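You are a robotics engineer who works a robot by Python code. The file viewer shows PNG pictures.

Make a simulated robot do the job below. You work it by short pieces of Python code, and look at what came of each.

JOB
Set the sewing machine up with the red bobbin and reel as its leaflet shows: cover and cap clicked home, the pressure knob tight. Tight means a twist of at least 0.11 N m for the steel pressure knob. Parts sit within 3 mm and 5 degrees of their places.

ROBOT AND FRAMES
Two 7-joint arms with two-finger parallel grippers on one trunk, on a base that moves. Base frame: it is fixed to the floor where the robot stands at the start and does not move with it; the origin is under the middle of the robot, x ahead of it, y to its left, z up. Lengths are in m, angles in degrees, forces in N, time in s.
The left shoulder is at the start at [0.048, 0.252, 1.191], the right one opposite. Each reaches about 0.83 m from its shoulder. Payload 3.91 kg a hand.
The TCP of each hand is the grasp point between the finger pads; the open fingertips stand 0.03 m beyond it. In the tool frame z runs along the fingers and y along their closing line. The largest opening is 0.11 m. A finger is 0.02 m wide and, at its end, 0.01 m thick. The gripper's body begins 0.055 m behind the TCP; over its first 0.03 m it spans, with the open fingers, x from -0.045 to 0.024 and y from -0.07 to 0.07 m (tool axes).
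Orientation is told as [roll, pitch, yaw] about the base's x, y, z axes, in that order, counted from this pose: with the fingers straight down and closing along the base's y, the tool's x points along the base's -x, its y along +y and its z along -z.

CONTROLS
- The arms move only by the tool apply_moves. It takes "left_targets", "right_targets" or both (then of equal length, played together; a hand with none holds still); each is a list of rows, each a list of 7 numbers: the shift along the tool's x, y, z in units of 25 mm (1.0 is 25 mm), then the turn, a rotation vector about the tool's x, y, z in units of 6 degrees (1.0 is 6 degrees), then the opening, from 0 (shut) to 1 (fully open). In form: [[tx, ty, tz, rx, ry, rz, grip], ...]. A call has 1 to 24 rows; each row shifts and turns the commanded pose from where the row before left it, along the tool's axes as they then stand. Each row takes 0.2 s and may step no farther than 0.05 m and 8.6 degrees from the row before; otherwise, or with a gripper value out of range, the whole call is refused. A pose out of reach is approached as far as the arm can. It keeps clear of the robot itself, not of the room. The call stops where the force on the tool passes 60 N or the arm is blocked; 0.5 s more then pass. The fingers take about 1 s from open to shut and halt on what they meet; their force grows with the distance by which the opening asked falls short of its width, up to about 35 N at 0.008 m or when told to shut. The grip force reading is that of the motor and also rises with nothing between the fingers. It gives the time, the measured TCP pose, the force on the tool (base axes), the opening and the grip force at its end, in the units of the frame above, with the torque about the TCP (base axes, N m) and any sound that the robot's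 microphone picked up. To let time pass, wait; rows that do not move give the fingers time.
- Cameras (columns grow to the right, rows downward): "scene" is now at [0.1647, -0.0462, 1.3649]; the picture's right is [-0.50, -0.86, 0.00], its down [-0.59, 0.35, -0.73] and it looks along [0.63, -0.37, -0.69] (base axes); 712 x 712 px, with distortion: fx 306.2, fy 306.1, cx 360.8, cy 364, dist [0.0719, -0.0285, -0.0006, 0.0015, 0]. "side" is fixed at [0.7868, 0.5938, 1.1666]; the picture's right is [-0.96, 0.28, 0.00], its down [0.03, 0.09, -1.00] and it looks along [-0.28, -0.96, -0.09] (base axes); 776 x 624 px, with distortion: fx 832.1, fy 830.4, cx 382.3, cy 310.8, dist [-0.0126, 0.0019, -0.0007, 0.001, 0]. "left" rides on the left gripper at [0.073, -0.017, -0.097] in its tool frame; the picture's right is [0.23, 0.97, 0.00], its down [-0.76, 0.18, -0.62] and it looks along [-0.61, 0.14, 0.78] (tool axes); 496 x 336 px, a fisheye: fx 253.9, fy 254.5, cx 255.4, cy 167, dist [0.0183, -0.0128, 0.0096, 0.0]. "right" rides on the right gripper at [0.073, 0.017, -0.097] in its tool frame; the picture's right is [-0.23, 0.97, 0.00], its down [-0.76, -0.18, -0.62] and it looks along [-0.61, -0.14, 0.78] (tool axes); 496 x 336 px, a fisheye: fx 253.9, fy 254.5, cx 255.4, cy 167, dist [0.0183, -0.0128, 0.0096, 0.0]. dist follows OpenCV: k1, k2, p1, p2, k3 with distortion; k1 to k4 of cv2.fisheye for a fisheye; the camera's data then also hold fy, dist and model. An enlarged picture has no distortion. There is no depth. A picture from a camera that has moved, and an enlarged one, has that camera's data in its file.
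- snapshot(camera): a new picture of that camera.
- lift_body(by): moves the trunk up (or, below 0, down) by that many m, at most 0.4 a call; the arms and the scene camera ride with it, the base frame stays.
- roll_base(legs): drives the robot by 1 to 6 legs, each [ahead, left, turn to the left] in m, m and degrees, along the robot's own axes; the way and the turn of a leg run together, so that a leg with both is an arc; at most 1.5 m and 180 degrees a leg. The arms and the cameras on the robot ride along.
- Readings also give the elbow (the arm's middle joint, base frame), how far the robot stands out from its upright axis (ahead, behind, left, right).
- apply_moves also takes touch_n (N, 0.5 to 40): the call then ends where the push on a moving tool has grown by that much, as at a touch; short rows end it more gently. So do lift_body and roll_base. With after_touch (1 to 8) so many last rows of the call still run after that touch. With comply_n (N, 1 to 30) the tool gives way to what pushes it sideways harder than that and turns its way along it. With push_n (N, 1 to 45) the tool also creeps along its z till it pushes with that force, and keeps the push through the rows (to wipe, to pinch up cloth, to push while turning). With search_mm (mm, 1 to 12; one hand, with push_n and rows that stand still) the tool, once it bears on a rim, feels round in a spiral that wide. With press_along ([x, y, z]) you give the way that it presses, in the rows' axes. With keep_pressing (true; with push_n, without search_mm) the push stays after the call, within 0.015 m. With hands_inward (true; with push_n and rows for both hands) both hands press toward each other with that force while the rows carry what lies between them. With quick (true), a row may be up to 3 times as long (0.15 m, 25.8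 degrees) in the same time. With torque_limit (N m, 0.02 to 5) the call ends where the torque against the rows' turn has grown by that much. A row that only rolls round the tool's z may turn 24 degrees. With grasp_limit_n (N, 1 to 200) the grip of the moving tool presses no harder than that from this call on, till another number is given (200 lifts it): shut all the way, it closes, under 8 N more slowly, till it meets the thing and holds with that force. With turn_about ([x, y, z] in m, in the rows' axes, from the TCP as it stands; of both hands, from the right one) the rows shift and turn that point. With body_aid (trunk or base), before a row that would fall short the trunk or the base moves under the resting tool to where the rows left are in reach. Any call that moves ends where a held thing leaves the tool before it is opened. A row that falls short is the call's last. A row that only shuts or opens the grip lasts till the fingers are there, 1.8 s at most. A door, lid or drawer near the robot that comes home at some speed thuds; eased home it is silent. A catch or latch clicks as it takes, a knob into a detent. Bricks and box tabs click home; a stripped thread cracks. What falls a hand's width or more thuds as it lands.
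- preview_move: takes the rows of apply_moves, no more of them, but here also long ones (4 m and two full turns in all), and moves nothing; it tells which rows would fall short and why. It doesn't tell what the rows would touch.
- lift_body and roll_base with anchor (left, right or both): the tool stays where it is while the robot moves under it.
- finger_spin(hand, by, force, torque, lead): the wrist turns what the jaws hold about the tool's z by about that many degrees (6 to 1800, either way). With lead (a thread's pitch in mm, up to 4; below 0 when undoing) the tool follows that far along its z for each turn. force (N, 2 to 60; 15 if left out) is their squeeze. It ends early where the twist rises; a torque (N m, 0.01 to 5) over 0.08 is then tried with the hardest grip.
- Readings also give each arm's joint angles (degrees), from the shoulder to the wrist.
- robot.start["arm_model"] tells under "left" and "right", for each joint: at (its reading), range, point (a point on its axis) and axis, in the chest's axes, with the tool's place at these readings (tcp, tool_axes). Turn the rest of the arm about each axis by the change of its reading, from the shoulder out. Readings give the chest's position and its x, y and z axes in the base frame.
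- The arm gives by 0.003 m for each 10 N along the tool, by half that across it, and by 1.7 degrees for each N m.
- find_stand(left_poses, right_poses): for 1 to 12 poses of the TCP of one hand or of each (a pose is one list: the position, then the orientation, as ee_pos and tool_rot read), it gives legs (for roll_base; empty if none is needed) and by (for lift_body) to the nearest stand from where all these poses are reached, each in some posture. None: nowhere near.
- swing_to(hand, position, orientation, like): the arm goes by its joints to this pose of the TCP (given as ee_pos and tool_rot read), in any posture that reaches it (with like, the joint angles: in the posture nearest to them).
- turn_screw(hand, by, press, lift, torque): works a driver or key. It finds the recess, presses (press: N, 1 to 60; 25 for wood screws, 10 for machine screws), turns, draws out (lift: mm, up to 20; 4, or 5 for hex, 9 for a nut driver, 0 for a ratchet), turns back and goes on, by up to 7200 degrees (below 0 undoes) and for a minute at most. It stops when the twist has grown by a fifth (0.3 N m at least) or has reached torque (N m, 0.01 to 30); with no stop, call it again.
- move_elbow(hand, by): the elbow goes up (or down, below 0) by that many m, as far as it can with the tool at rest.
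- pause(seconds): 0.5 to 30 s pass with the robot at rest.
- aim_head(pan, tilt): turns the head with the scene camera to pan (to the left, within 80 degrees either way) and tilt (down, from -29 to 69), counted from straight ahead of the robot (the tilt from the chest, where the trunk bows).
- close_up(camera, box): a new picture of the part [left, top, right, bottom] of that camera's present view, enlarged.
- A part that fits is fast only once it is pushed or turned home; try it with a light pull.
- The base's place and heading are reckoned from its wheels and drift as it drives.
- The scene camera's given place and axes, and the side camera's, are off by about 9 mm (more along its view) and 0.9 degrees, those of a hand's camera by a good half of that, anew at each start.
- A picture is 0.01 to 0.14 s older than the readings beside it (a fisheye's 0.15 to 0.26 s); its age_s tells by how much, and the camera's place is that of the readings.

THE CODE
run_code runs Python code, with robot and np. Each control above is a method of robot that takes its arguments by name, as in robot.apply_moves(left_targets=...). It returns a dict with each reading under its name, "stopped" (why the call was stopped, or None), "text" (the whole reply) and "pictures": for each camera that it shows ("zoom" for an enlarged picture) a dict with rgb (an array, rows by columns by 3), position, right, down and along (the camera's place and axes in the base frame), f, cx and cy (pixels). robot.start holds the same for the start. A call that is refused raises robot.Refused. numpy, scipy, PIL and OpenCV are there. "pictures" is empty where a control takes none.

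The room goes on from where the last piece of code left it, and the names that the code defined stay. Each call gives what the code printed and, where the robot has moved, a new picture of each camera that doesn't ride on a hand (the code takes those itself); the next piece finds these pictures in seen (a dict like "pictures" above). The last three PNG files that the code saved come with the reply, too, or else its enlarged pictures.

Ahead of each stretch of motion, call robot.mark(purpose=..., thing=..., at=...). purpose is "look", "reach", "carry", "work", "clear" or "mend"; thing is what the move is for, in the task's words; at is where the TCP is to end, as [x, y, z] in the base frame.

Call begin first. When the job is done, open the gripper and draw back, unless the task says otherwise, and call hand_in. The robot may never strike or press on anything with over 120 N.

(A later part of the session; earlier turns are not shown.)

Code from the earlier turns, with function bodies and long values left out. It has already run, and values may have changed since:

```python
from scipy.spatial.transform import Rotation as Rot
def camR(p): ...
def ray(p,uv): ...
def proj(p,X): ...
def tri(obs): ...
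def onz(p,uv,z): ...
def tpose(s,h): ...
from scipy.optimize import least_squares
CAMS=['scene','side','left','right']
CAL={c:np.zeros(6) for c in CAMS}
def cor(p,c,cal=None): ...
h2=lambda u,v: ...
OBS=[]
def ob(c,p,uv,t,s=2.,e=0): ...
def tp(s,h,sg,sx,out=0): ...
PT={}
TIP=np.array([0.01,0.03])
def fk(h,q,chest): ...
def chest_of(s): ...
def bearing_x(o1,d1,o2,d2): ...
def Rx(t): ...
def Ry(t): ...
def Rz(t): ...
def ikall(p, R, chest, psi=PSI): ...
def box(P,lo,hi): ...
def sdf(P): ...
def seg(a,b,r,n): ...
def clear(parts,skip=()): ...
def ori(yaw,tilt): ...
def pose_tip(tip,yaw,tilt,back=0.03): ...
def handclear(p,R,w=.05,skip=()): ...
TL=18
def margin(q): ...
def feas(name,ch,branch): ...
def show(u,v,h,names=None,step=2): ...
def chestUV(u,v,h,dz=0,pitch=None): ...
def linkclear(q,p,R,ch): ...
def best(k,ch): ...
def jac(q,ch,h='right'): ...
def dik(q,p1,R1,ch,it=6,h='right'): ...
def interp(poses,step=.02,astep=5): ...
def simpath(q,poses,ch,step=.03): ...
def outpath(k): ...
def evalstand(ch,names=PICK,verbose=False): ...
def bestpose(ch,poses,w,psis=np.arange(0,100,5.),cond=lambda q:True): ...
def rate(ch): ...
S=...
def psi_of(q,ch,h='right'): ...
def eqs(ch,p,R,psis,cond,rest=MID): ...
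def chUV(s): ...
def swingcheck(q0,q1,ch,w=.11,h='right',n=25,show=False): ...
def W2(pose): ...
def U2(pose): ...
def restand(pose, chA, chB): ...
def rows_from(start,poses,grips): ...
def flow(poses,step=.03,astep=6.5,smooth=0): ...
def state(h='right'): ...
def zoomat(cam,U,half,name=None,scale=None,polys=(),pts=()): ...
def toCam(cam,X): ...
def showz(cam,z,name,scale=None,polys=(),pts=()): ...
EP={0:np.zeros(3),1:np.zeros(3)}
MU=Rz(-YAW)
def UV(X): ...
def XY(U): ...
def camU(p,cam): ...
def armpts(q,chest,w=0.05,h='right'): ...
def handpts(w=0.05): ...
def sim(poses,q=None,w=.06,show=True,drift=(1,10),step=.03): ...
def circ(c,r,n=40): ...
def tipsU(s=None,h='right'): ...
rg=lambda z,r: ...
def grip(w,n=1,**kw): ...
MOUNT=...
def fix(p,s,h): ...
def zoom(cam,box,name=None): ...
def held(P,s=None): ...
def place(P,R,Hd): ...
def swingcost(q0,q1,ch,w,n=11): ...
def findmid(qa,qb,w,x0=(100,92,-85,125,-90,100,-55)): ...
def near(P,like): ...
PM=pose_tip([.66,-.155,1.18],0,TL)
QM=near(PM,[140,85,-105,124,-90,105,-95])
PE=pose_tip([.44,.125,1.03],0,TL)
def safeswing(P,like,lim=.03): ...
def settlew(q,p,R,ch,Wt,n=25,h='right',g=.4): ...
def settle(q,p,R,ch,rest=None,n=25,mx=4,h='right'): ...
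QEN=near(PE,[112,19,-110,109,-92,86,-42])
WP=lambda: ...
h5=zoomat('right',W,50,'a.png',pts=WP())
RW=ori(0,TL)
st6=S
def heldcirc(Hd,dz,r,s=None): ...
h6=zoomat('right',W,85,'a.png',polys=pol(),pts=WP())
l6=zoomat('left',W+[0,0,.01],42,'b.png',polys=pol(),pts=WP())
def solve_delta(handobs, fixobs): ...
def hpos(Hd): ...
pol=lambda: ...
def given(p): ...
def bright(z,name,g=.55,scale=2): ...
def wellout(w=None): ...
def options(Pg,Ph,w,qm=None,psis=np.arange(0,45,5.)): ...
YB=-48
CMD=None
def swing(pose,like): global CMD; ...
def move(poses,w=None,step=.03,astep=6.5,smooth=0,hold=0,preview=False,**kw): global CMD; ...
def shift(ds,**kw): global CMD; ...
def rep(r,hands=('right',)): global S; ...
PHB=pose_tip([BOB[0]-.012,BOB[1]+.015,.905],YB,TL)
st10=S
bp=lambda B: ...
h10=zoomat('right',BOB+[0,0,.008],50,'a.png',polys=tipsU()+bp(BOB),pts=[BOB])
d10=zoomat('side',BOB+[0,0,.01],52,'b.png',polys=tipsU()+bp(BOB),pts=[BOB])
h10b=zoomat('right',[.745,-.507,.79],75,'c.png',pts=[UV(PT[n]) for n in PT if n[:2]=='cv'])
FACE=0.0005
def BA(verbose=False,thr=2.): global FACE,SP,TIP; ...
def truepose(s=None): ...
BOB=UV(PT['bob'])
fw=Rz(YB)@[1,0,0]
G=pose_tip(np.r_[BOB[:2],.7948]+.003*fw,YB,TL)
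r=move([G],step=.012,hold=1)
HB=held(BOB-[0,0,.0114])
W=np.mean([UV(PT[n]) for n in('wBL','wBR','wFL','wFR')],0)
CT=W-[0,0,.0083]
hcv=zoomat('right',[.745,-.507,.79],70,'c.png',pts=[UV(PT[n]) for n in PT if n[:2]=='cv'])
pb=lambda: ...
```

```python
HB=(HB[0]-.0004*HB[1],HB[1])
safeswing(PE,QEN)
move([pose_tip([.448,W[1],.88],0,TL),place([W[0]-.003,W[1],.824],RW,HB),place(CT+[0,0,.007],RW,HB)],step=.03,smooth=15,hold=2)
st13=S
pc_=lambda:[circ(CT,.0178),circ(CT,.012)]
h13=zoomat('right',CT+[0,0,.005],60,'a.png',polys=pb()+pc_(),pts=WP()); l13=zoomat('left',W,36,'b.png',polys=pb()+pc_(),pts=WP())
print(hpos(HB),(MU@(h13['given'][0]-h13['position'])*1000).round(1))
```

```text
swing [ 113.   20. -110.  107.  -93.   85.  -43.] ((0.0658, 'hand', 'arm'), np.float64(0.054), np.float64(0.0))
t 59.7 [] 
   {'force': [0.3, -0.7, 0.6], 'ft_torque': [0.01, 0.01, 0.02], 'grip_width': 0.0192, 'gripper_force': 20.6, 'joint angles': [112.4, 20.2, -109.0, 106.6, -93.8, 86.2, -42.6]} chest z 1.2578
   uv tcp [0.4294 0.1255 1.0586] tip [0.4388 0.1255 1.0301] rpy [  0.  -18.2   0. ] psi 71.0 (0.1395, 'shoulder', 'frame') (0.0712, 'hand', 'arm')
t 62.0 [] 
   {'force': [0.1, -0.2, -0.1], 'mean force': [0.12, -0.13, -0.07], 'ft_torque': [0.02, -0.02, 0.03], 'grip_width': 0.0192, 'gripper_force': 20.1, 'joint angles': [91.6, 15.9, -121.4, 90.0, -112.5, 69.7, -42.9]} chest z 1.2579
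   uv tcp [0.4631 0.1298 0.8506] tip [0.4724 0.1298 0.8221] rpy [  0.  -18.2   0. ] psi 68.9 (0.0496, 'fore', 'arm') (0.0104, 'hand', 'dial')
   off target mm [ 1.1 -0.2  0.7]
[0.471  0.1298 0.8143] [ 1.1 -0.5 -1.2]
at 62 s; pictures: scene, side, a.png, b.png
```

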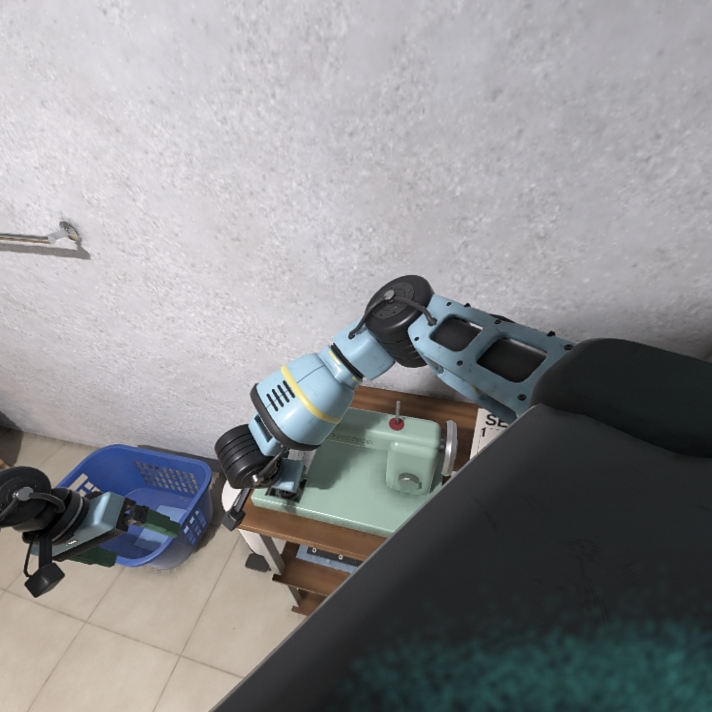

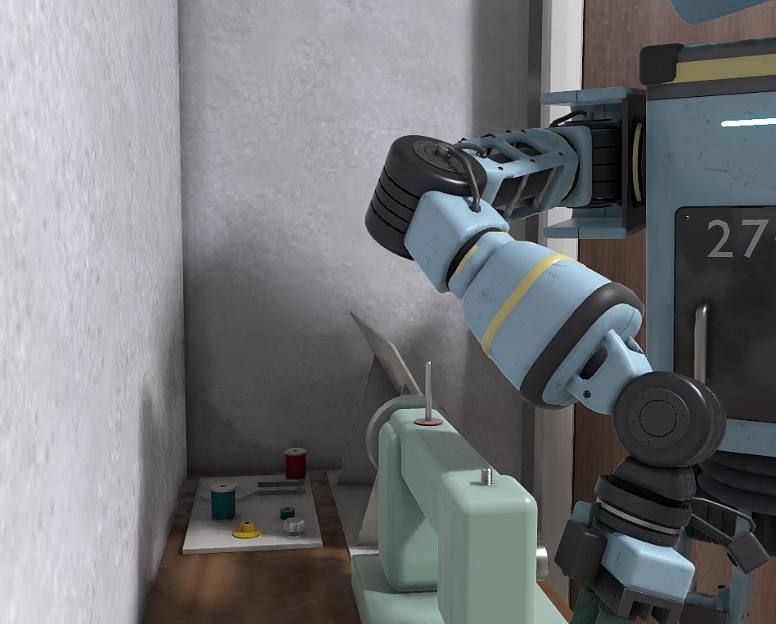

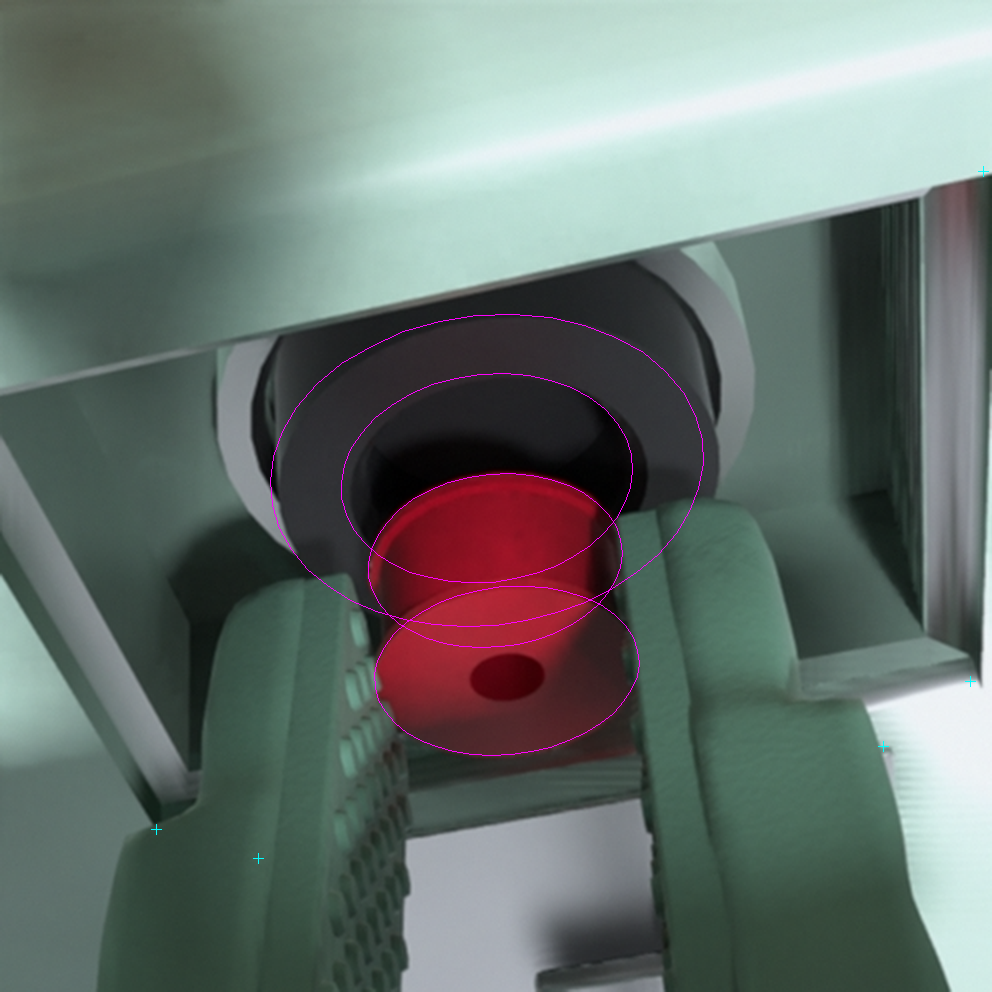

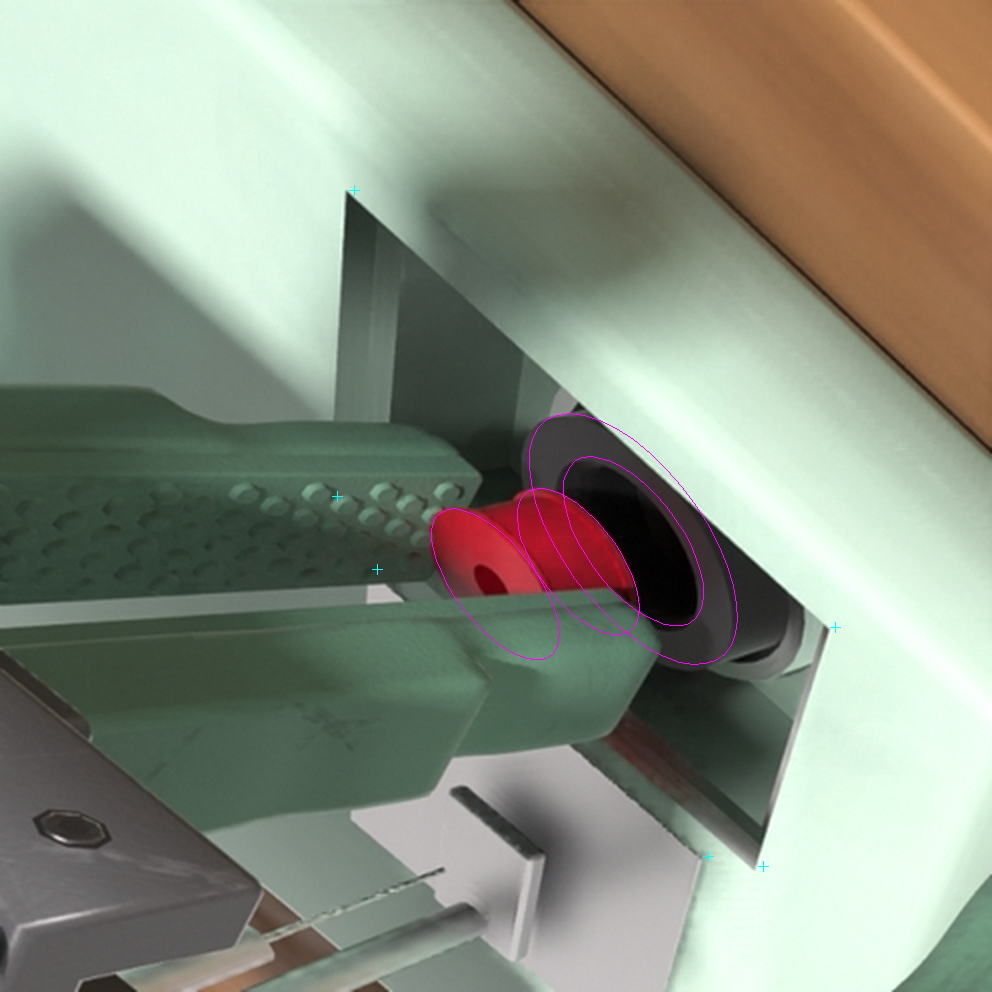

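```python
def rel(obs):
    return solve_delta([],[(camU(z,c),P,proj(camU(z,c),P)+np.array(d),s) for z,c,P,d,s in obs])
e=rel([(h13,'right',CT,(6,2),1),(l13,'left',CT,(-2,2),1)])
d=CT+e-hpos(HB); print(d)
assert np.linalg.norm(d[:2])<.003
r=shift([[d[0],d[1],-.002],[0,0,d[2]+.004]]+[[0,0,-.0015]]*3+[[0,0,-.001]]*4,touch_n=3)
print(hpos(HB)-CT-e)
h14=zoomat('right',CT+[0,0,.005],60,'a.png',polys=pb()); l14=zoomat('left',W,36,'b.png',polys=pb())
```

```text
delta mm [-0.93  1.06  1.63] +- [0.46 0.19 0.41] res [ 0.  0.  0. -0.]
[-0.0022  0.0013 -0.0061]
t 64.4 ["stopped in row 9 (right hand): the force on the tool changed by as much as was asked; the commanded pose now lies on the row's line, as far along as the tool got"] STOP
   {'force': [-0.2, -0.6, -0.4], 'ft_torque': [-0.02, 0.02, 0.02], 'grip_width': 0.0192, 'gripper_force': 21.0, 'joint angles': [90.3, 14.9, -121.6, 88.3, -113.0, 69.1, -42.9]} chest z 1.2579
   uv tcp [0.4602 0.1307 0.8404] tip [0.4696 0.1307 0.8119] rpy [  0.  -18.2   0. ] psi 69.0 (0.0412, 'fore', 'arm') (0.0187, 'hand', 'dial')
[-0.0007 -0.0004 -0.0041]
at 64 s; pictures: scene, side, a.png, b.png
```

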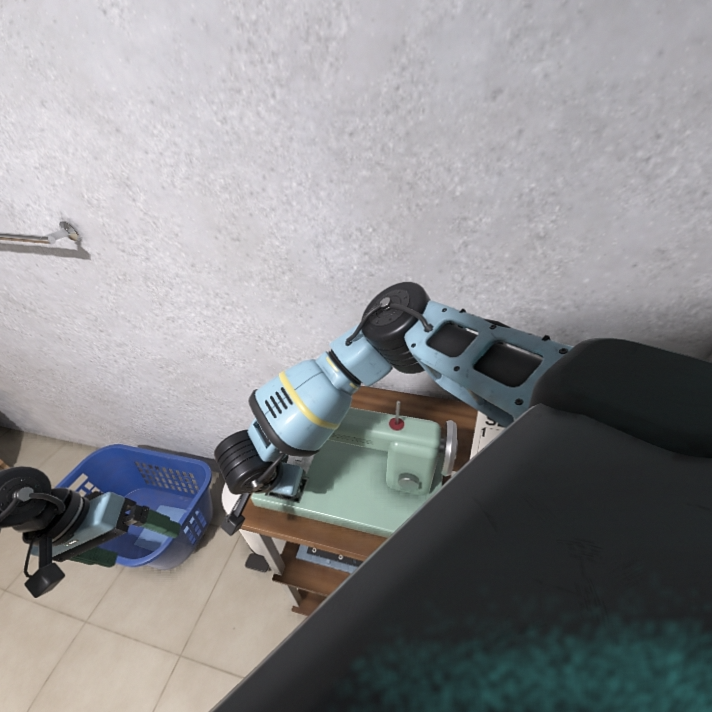

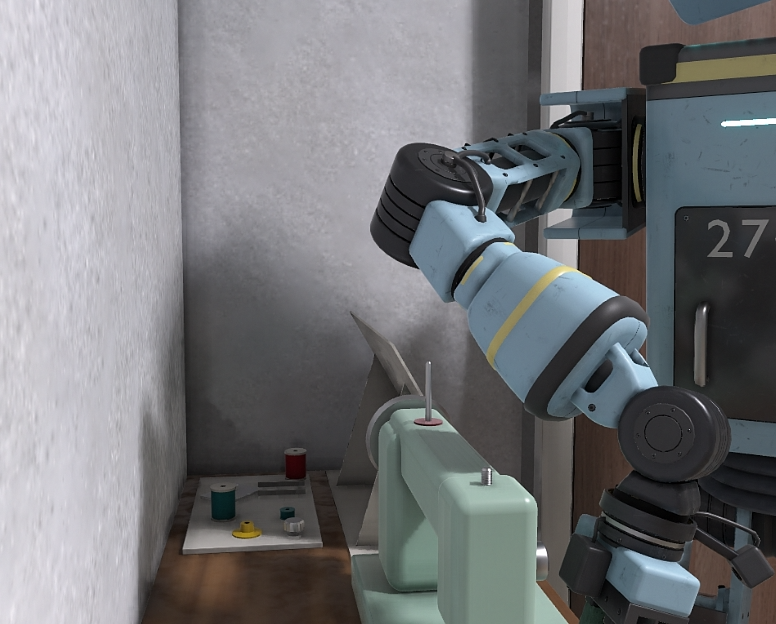

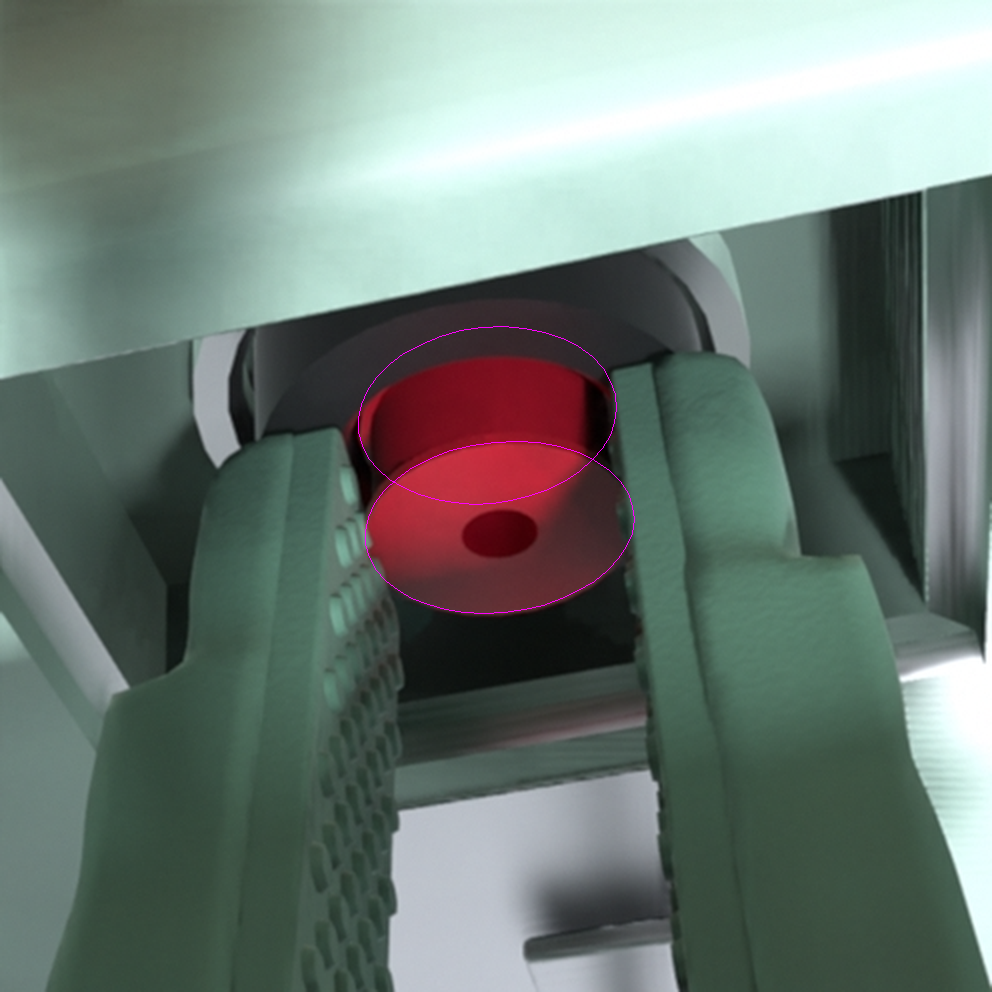

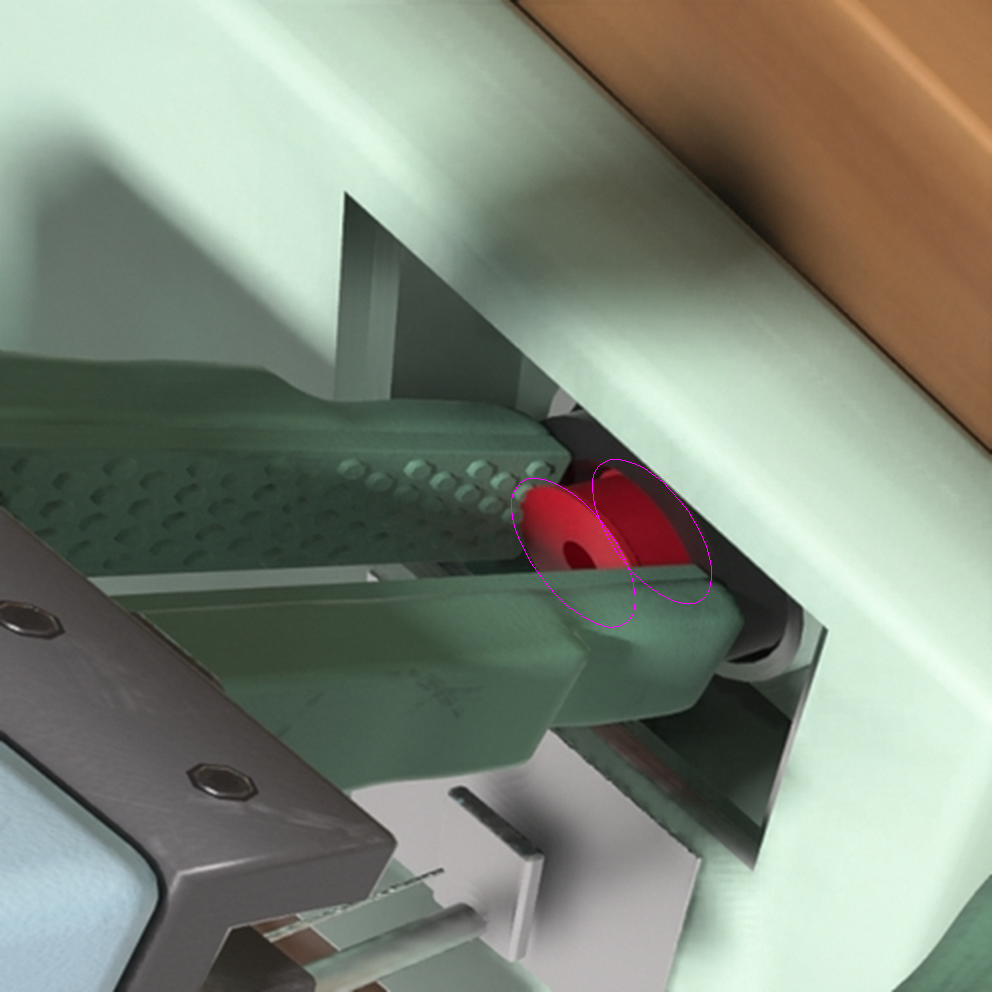

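```python
robot.mark(purpose='clear',thing='red bobbin',at=XY(PE[0]).tolist())
grip(.028)
h14=zoomat('right',CT+[0,0,.005],60,'a.png',polys=pb()); l14=zoomat('left',W,36,'b.png')
```

```text
t 65.1 [] 
   {'force': [-0.9, 0.4, -0.7], 'mean force': [0.35, -0.68, 0.38], 'ft_torque': [0.02, 0.0, 0.0], 'grip_width': 0.0281, 'gripper_force': 0.2, 'joint angles': [90.3, 14.6, -121.5, 88.2, -113.0, 69.2, -42.8]} chest z 1.2579
   uv tcp [0.4577 0.132  0.8392] tip [0.4671 0.132  0.8107] rpy [  0.  -18.2   0. ] psi 69.1 (0.0421, 'fore', 'arm') (0.0199, 'hand', 'dial')
at 65 s; pictures: scene, side, a.png, b.png
```

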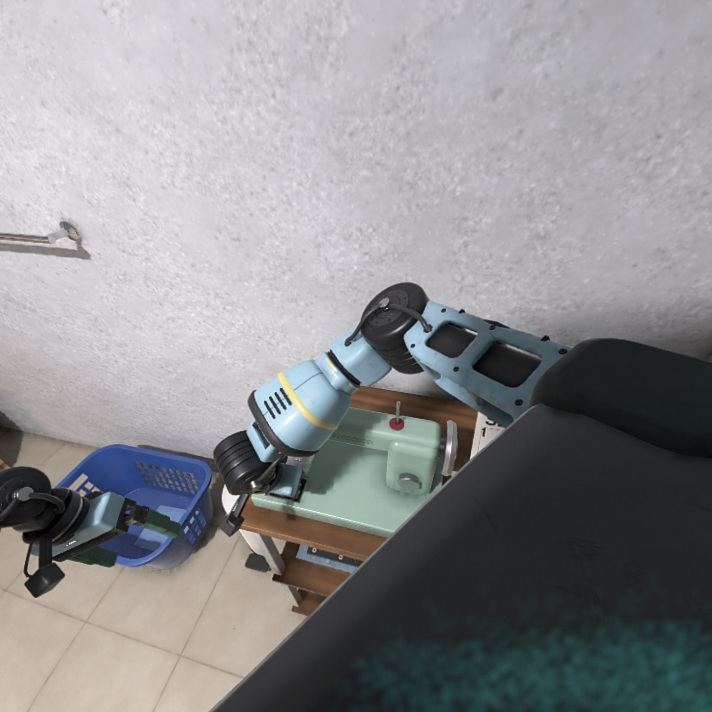

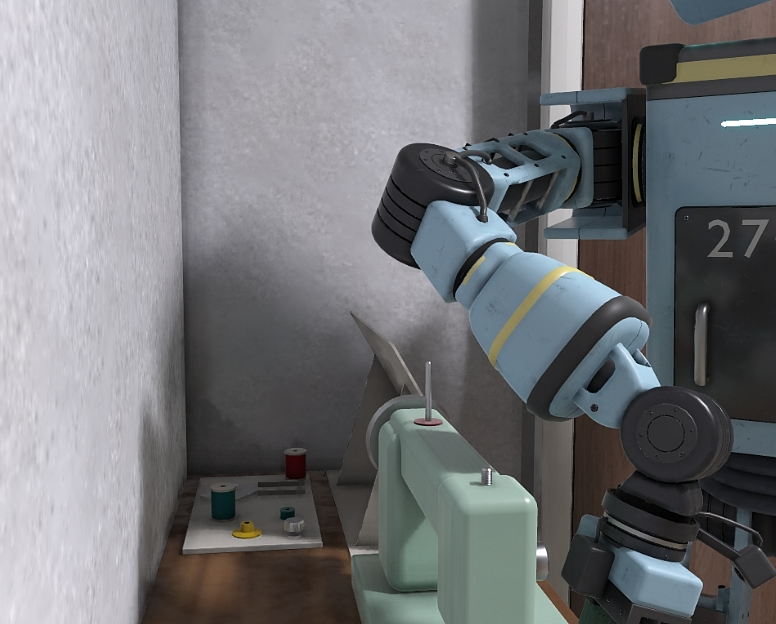

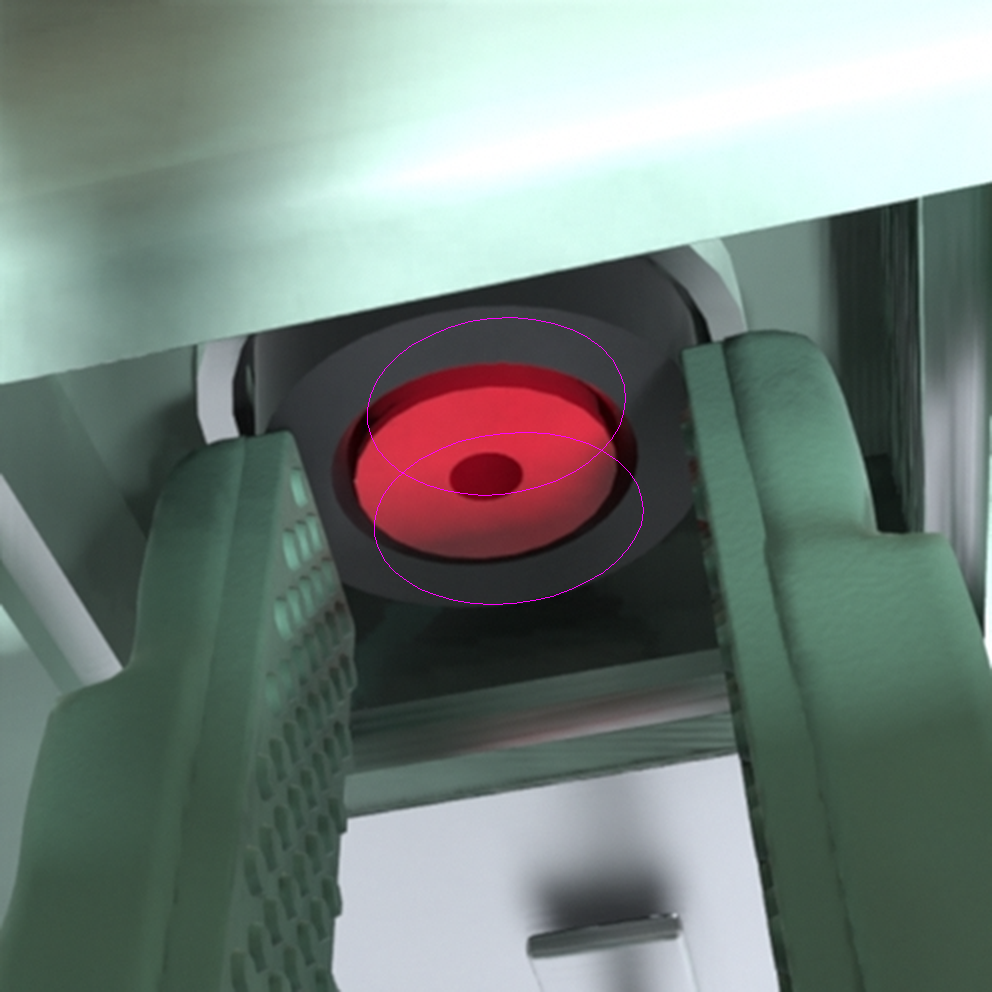

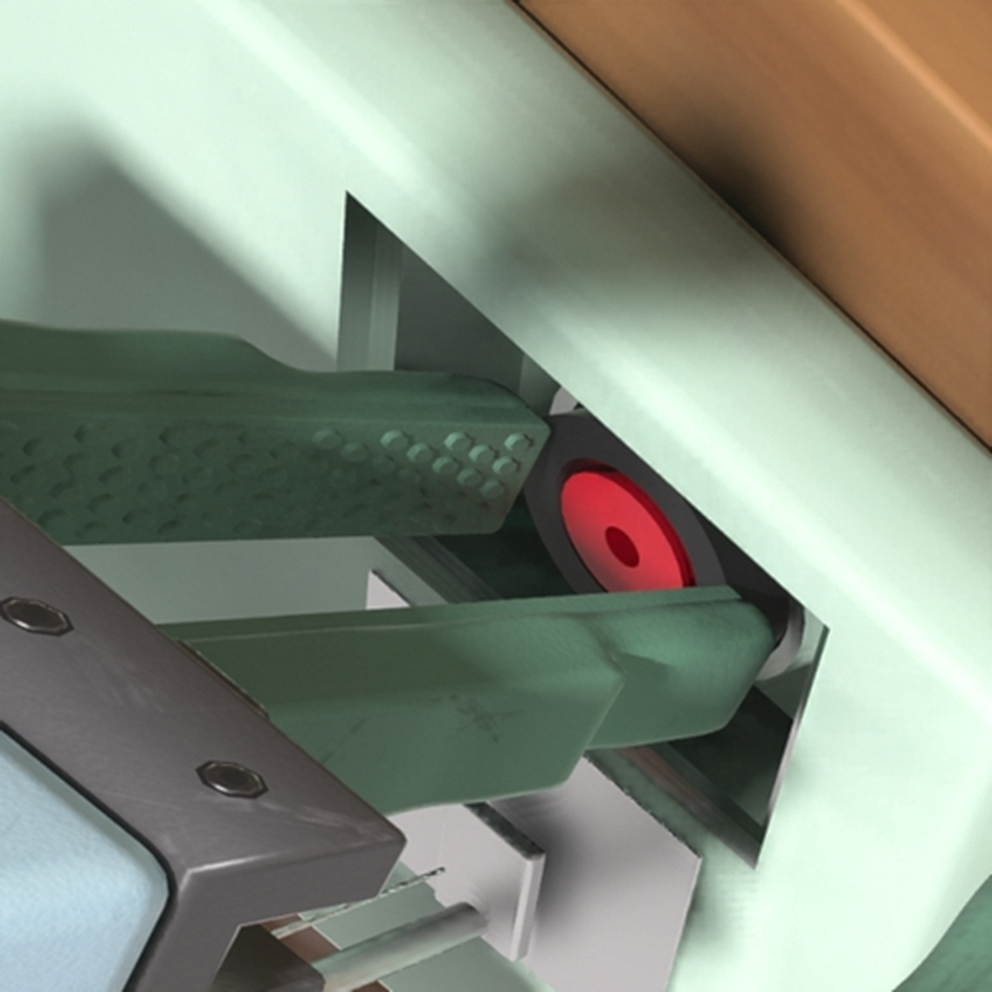

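```python
wellout(w=.040)
s15=zoomat('scene',W,20,'a.png',polys=pc_()+[circ(CT+[0,0,.0007],.01025)],pts=WP()); l15=zoomat('left',W,25,'b.png')
zc_=.7915
for z,pts in [(hcv,[(109,188),(247,615),(778,405),(778,10),(470,10)]),(h10b,[(136,777),(823,541),(917,10),(3,390)])]:
    c=camU(z,'right'); P=onz(c,[h2(*a) for a in pts],zc_); print(P)
    if z is hcv:
        print('len',np.linalg.norm(P[2]-P[1]),'wid',np.linalg.norm(P[1]-P[0]),'yaw',-np.degrees(np.arctan2(*(P[2]-P[1])[:2])),np.degrees(np.arctan2((P[1]-P[0])[1],(P[1]-P[0])[0])),np.degrees(np.arctan2((P[2]-P[3])[1],(P[2]-P[3])[0])),'centre',(P[0]+P[2])/2)
    else: print('len',np.linalg.norm(P[0]-P[1]),'yaw',-np.degrees(np.arctan2(*(P[1]-P[0])[:2])),np.degrees(np.arctan2((P[1]-P[2])[1],(P[1]-P[2])[0])))
c=camU(h10b,'right')
print('tab foot',onz(c,[h2(315,446),h2(566,345)],zc_))
for ht in(.007,.008,.009,.01): print(ht,onz(c,[h2(326,483),h2(594,380),h2(597,444),h2(337,542)],zc_+ht)[:,:2].round(4).tolist())
Pw=[UV(PT[n]) for n in('wBL','wBR','wFL','wFR')]; print('well yaw',-np.degrees(np.arctan2(*(Pw[0]-Pw[1])[:2])),-np.degrees(np.arctan2(*(Pw[2]-Pw[3])[:2])),-np.degrees(np.arctan2(*(UV(PT['studtop'])-UV(PT['pintop']))[:2])))
c=camU(h5,'right'); print(onz(c,[h2(*a) for a in [(189,274),(767,112),(806,547),(308,672)]],W[2])); print(onz(c,[h2(*a) for a in [(227,284),(735,145),(772,513),(326,626)]],W[2]-.004))
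```

```text
t 67.2 [] 
   {'force': [0.5, 0.5, 0.2], 'ft_torque': [-0.01, 0.01, 0.05], 'grip_width': 0.0405, 'gripper_force': 0.0, 'joint angles': [112.5, 20.9, -108.5, 106.4, -93.5, 86.3, -43.6]} chest z 1.2572
   uv tcp [0.4336 0.1245 1.0601] tip [0.4427 0.1245 1.0315] rpy [ -0.1 -17.7   0.1] psi 71.5 (0.1402, 'shoulder', 'frame') (0.0692, 'hand', 'arm')
   off target mm [ 2.8 -0.5  1.6]
[[ 0.7001 -0.5182  0.7915]
 [ 0.742  -0.5539  0.7915]
 [ 0.7913 -0.4965  0.7915]
 [ 0.759  -0.4687  0.7915]
 [ 0.7281 -0.4852  0.7915]]
len 0.07571654289330819 wid 0.05507973248064383 yaw -40.639430114742936 -40.42718356923218 -40.69902603553284 centre [ 0.7457 -0.5073  0.7915]
[[ 0.7416 -0.5519  0.7915]
 [ 0.79   -0.4957  0.7915]
 [ 0.7568 -0.4677  0.7915]
 [ 0.7075 -0.5229  0.7915]]
len 0.07412555702857779 yaw -40.7062115981677 -40.27772326255776
tab foot [[ 0.7362 -0.5134  0.7915]
 [ 0.751  -0.4961  0.7915]]
0.007 [[0.7359, -0.5135], [0.7512, -0.4959], [0.7558, -0.4994], [0.7405, -0.5172]]
0.008 [[0.7354, -0.5132], [0.7506, -0.4958], [0.7552, -0.4992], [0.7399, -0.5169]]
0.009 [[0.7348, -0.513], [0.7499, -0.4957], [0.7545, -0.499], [0.7394, -0.5166]]
0.01 [[0.7343, -0.5127], [0.7493, -0.4955], [0.7538, -0.4989], [0.7388, -0.5163]]
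well yaw -0.7638558718396999 -0.5630906527645748 -0.5589066708457473
[[0.4422 0.0933 0.8148]
 [0.443  0.1694 0.8148]
 [0.4987 0.1688 0.8148]
 [0.498  0.0927 0.8148]]
[[0.4461 0.0972 0.8108]
 [0.4471 0.1653 0.8108]
 [0.4947 0.1647 0.8108]
 [0.494  0.0968 0.8108]]
at 67 s; pictures: scene, side, a.png, b.png
```

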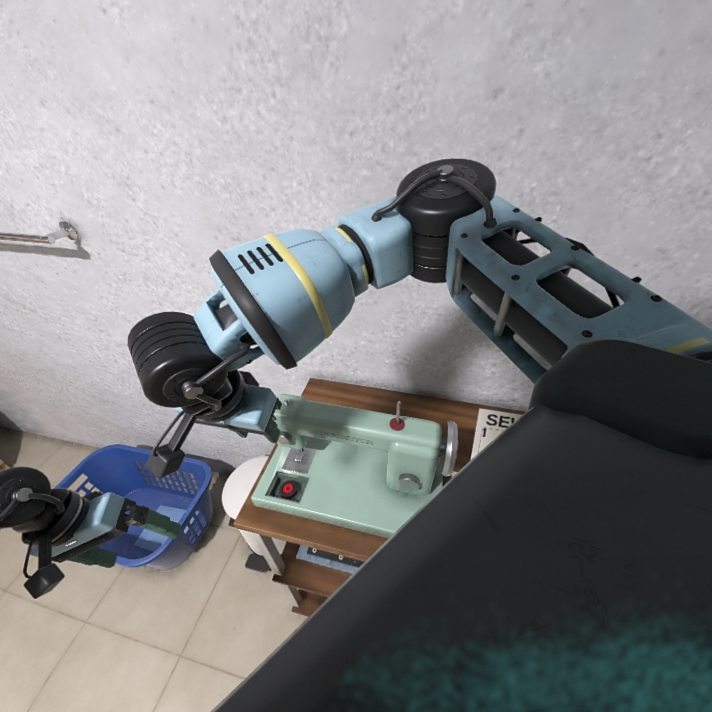

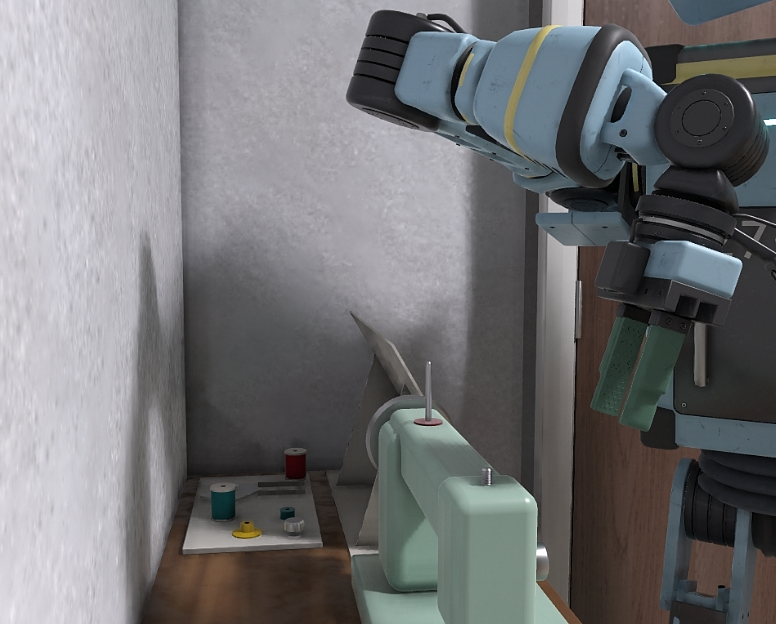

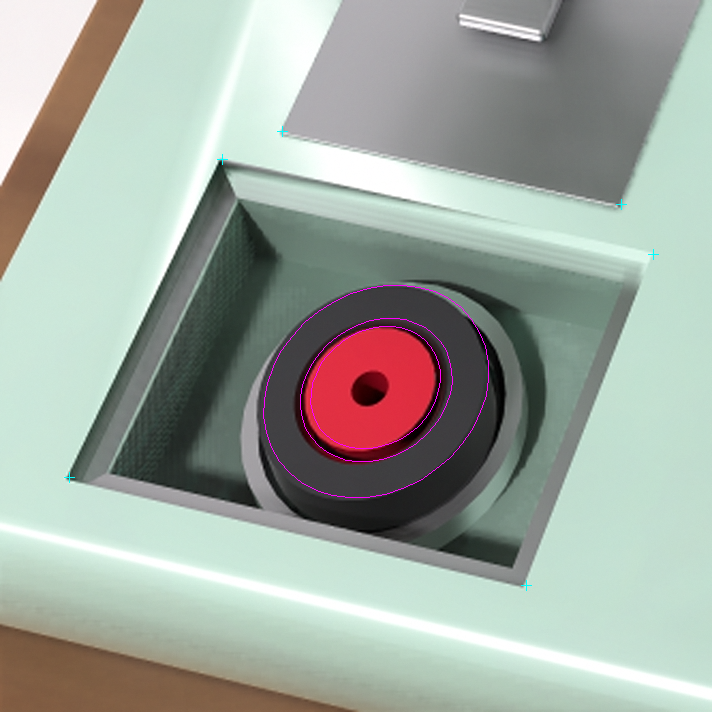

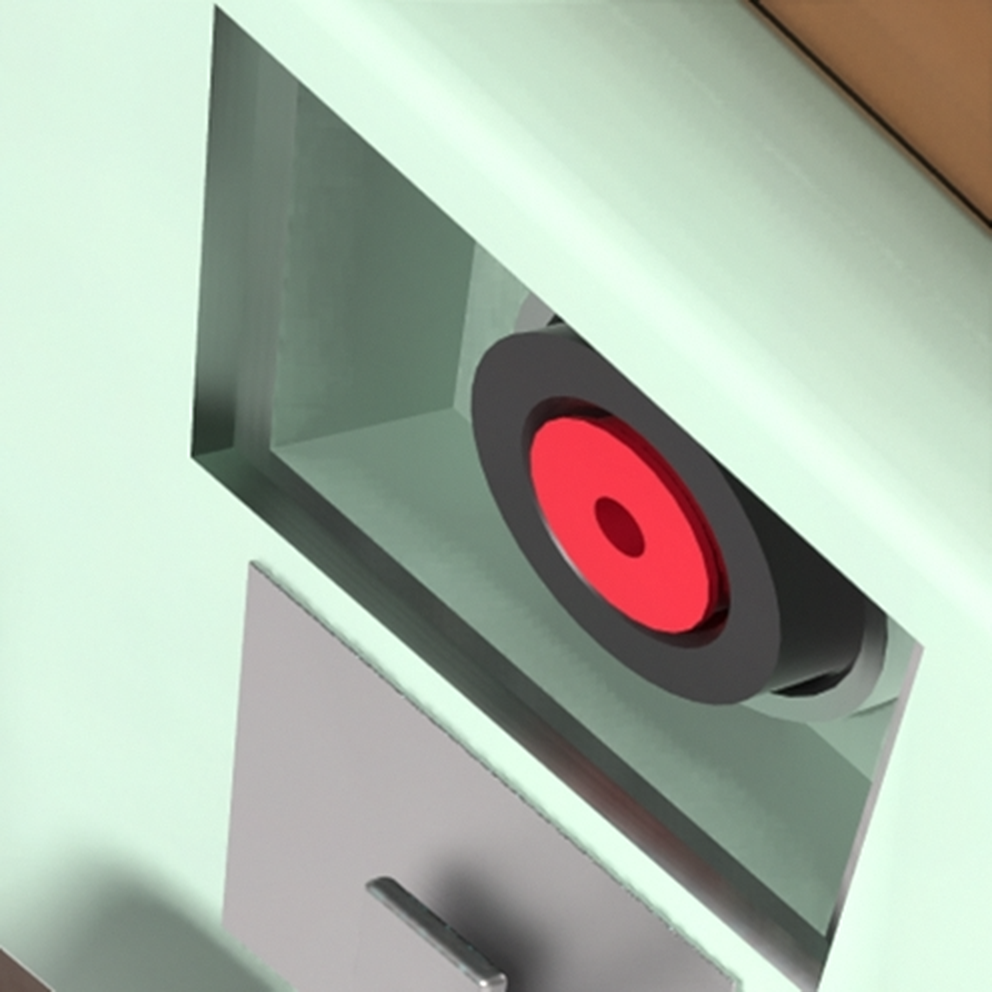

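```python
CV=np.array([.7455,-.5063,.7915]); YC=-40.55; fw=Rz(YC)@[1,0,0]
G=pose_tip(CV+[0,0,.004]+.004*fw,YC,TL)
PHC=pose_tip([CV[0]-.012,CV[1],.905],YC,TL)
options(G,PHC,.04,psis=np.arange(20,50,5.))
```

```text
20.0 [ 13. 118. -73. 104. -98.  22. -77.] ((0.0423, 'hand', 'leaflet'), np.float64(0.13), np.float64(0.022))  drift 0 [  12.  100.  -72.   89. -109.   22.  -70.] psi 23 (0.0507, 'fore', 'leaflet') (0.037, 'hand', 'teal') margin 33 err 0.0
25.0 [  21.  117.  -77.  104. -100.   26.  -78.] ((0.0451, 'hand', 'leaflet'), np.float64(0.128), np.float64(0.02))  drift 0 [  20.   99.  -79.   89. -110.   24.  -72.] psi 25 (0.0487, 'fore', 'leaflet') (0.037, 'hand', 'teal') margin 34 err 0.0
30.0 [  29.  116.  -81.  104. -101.   30.  -80.] ((0.0473, 'elbow', 'side'), np.float64(0.124), np.float64(0.017))  drift 0 [  28.   99.  -86.   89. -110.   25.  -73.] psi 27 (0.0466, 'fore', 'leaflet') (0.037, 'hand', 'teal') margin 35 err 0.0
35.0 [  38.  116.  -86.  104. -103.   34.  -82.] ((0.0423, 'elbow', 'side'), np.float64(0.12), np.float64(0.014))  drift 0 [  36.   99.  -92.   89. -110.   26.  -74.] psi 29 (0.0446, 'fore', 'leaflet') (0.037, 'hand', 'teal') margin 35 err 0.0
40.0 [  46.  116.  -90.  104. -104.   38.  -83.] ((0.0357, 'elbow', 'side'), np.float64(0.115), np.float64(0.011))  drift 0 [  45.   99. -100.   89. -111.   28.  -75.] psi 31 (0.0425, 'fore', 'leaflet') (0.037, 'hand', 'teal') margin 35 err 0.0
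45.0 [  55.  116.  -95.  104. -106.   42.  -85.] ((0.0277, 'elbow', 'side'), np.float64(0.11), np.float64(0.008))  drift 0 [  54.  100. -107.   89. -111.   29.  -76.] psi 34 (0.0354, 'elbow', 'side') (0.037, 'hand', 'teal') margin 35 err 0.0
at 67 s; pictures: none, as the robot has not moved
```

```python
robot.mark(purpose='reach',thing='cover',at=XY(G[0]).tolist())
safeswing(PM,QM)
QHC=[29,116,-81,104,-101,30,-80]; safeswing(PHC,QHC)
move([(G[0]+[0,0,.018],G[1])],step=.025,hold=2)
st16=S
def rect(c,yaw,a,b,dz=0): return np.array(c)+[0,0,dz]+np.array([[-a,-b,0],[a,-b,0],[a,b,0],[-a,b,0]])@Rz(yaw).T
cvp=lambda c,y:[rect(c,y,.0275,.0375),rect(c,y,.003,.012),rect(c,y,.003,.012,.008)]
h16=zoomat('right',CV,95,'a.png',polys=tipsU()+cvp(CV,YC)); d16=zoomat('side',CV+[0,0,.01],52,'b.png',polys=tipsU()+cvp(CV,YC))
print((MU@(h16['given'][0]-h16['position'])*1000).round(1))
```

```text
swing [ 140.   82. -108.  124.  -91.  107.  -90.] ((0.0638, 'hand', 'arm'), np.float64(0.058), np.float64(0.0))
t 70.1 [] 
   {'force': [-0.7, 0.8, 0.2], 'ft_torque': [-0.03, -0.03, -0.02], 'grip_width': 0.0405, 'gripper_force': 0.1, 'joint angles': [134.1, 82.2, -101.8, 123.8, -91.5, 107.6, -89.7]} chest z 1.2572
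   uv tcp [ 0.6516 -0.155   1.2097] tip [ 0.661  -0.155   1.1812] rpy [ -0.1 -18.1  -0.1] psi 98.8 (0.1402, 'shoulder', 'frame') (0.1455, 'hand', 'back')
swing [  29.  116.  -81.  104. -101.   30.  -80.] ((0.0483, 'elbow', 'side'), np.float64(0.121), np.float64(0.016))
t 74.8 [] 
   {'force': [0.2, -0.5, 0.1], 'ft_torque': [0.0, 0.03, 0.01], 'grip_width': 0.0405, 'gripper_force': 0.0, 'joint angles': [27.6, 116.6, -80.5, 104.1, -100.9, 28.8, -79.9]} chest z 1.2573
   uv tcp [ 0.7262 -0.5008  0.9324] tip [ 0.7332 -0.5069  0.9039] rpy [ -0.1 -18.1 -40.3] psi 29.0 (0.0712, 'elbow', 'side') (0.0548, 'hand', 'back')
t 76.2 [] 
   {'force': [-0.3, -0.3, 0.2], 'mean force': [0.36, -0.08, -0.09], 'ft_torque': [0.0, -0.02, -0.03], 'grip_width': 0.0405, 'gripper_force': 0.0, 'joint angles': [25.5, 101.6, -82.8, 90.9, -108.0, 25.4, -74.2]} chest z 1.2573
   uv tcp [ 0.7413 -0.5022  0.8409] tip [ 0.7482 -0.5082  0.8123] rpy [ -0.2 -17.8 -40.4] psi 27.4 (0.0545, 'fore', 'leaflet') (0.0395, 'hand', 'back')
   off target mm [-0.2  0.7 -1.1]
[ 0.7 -0.7 -0.1]
at 76 s; pictures: scene, side, a.png, b.png
```

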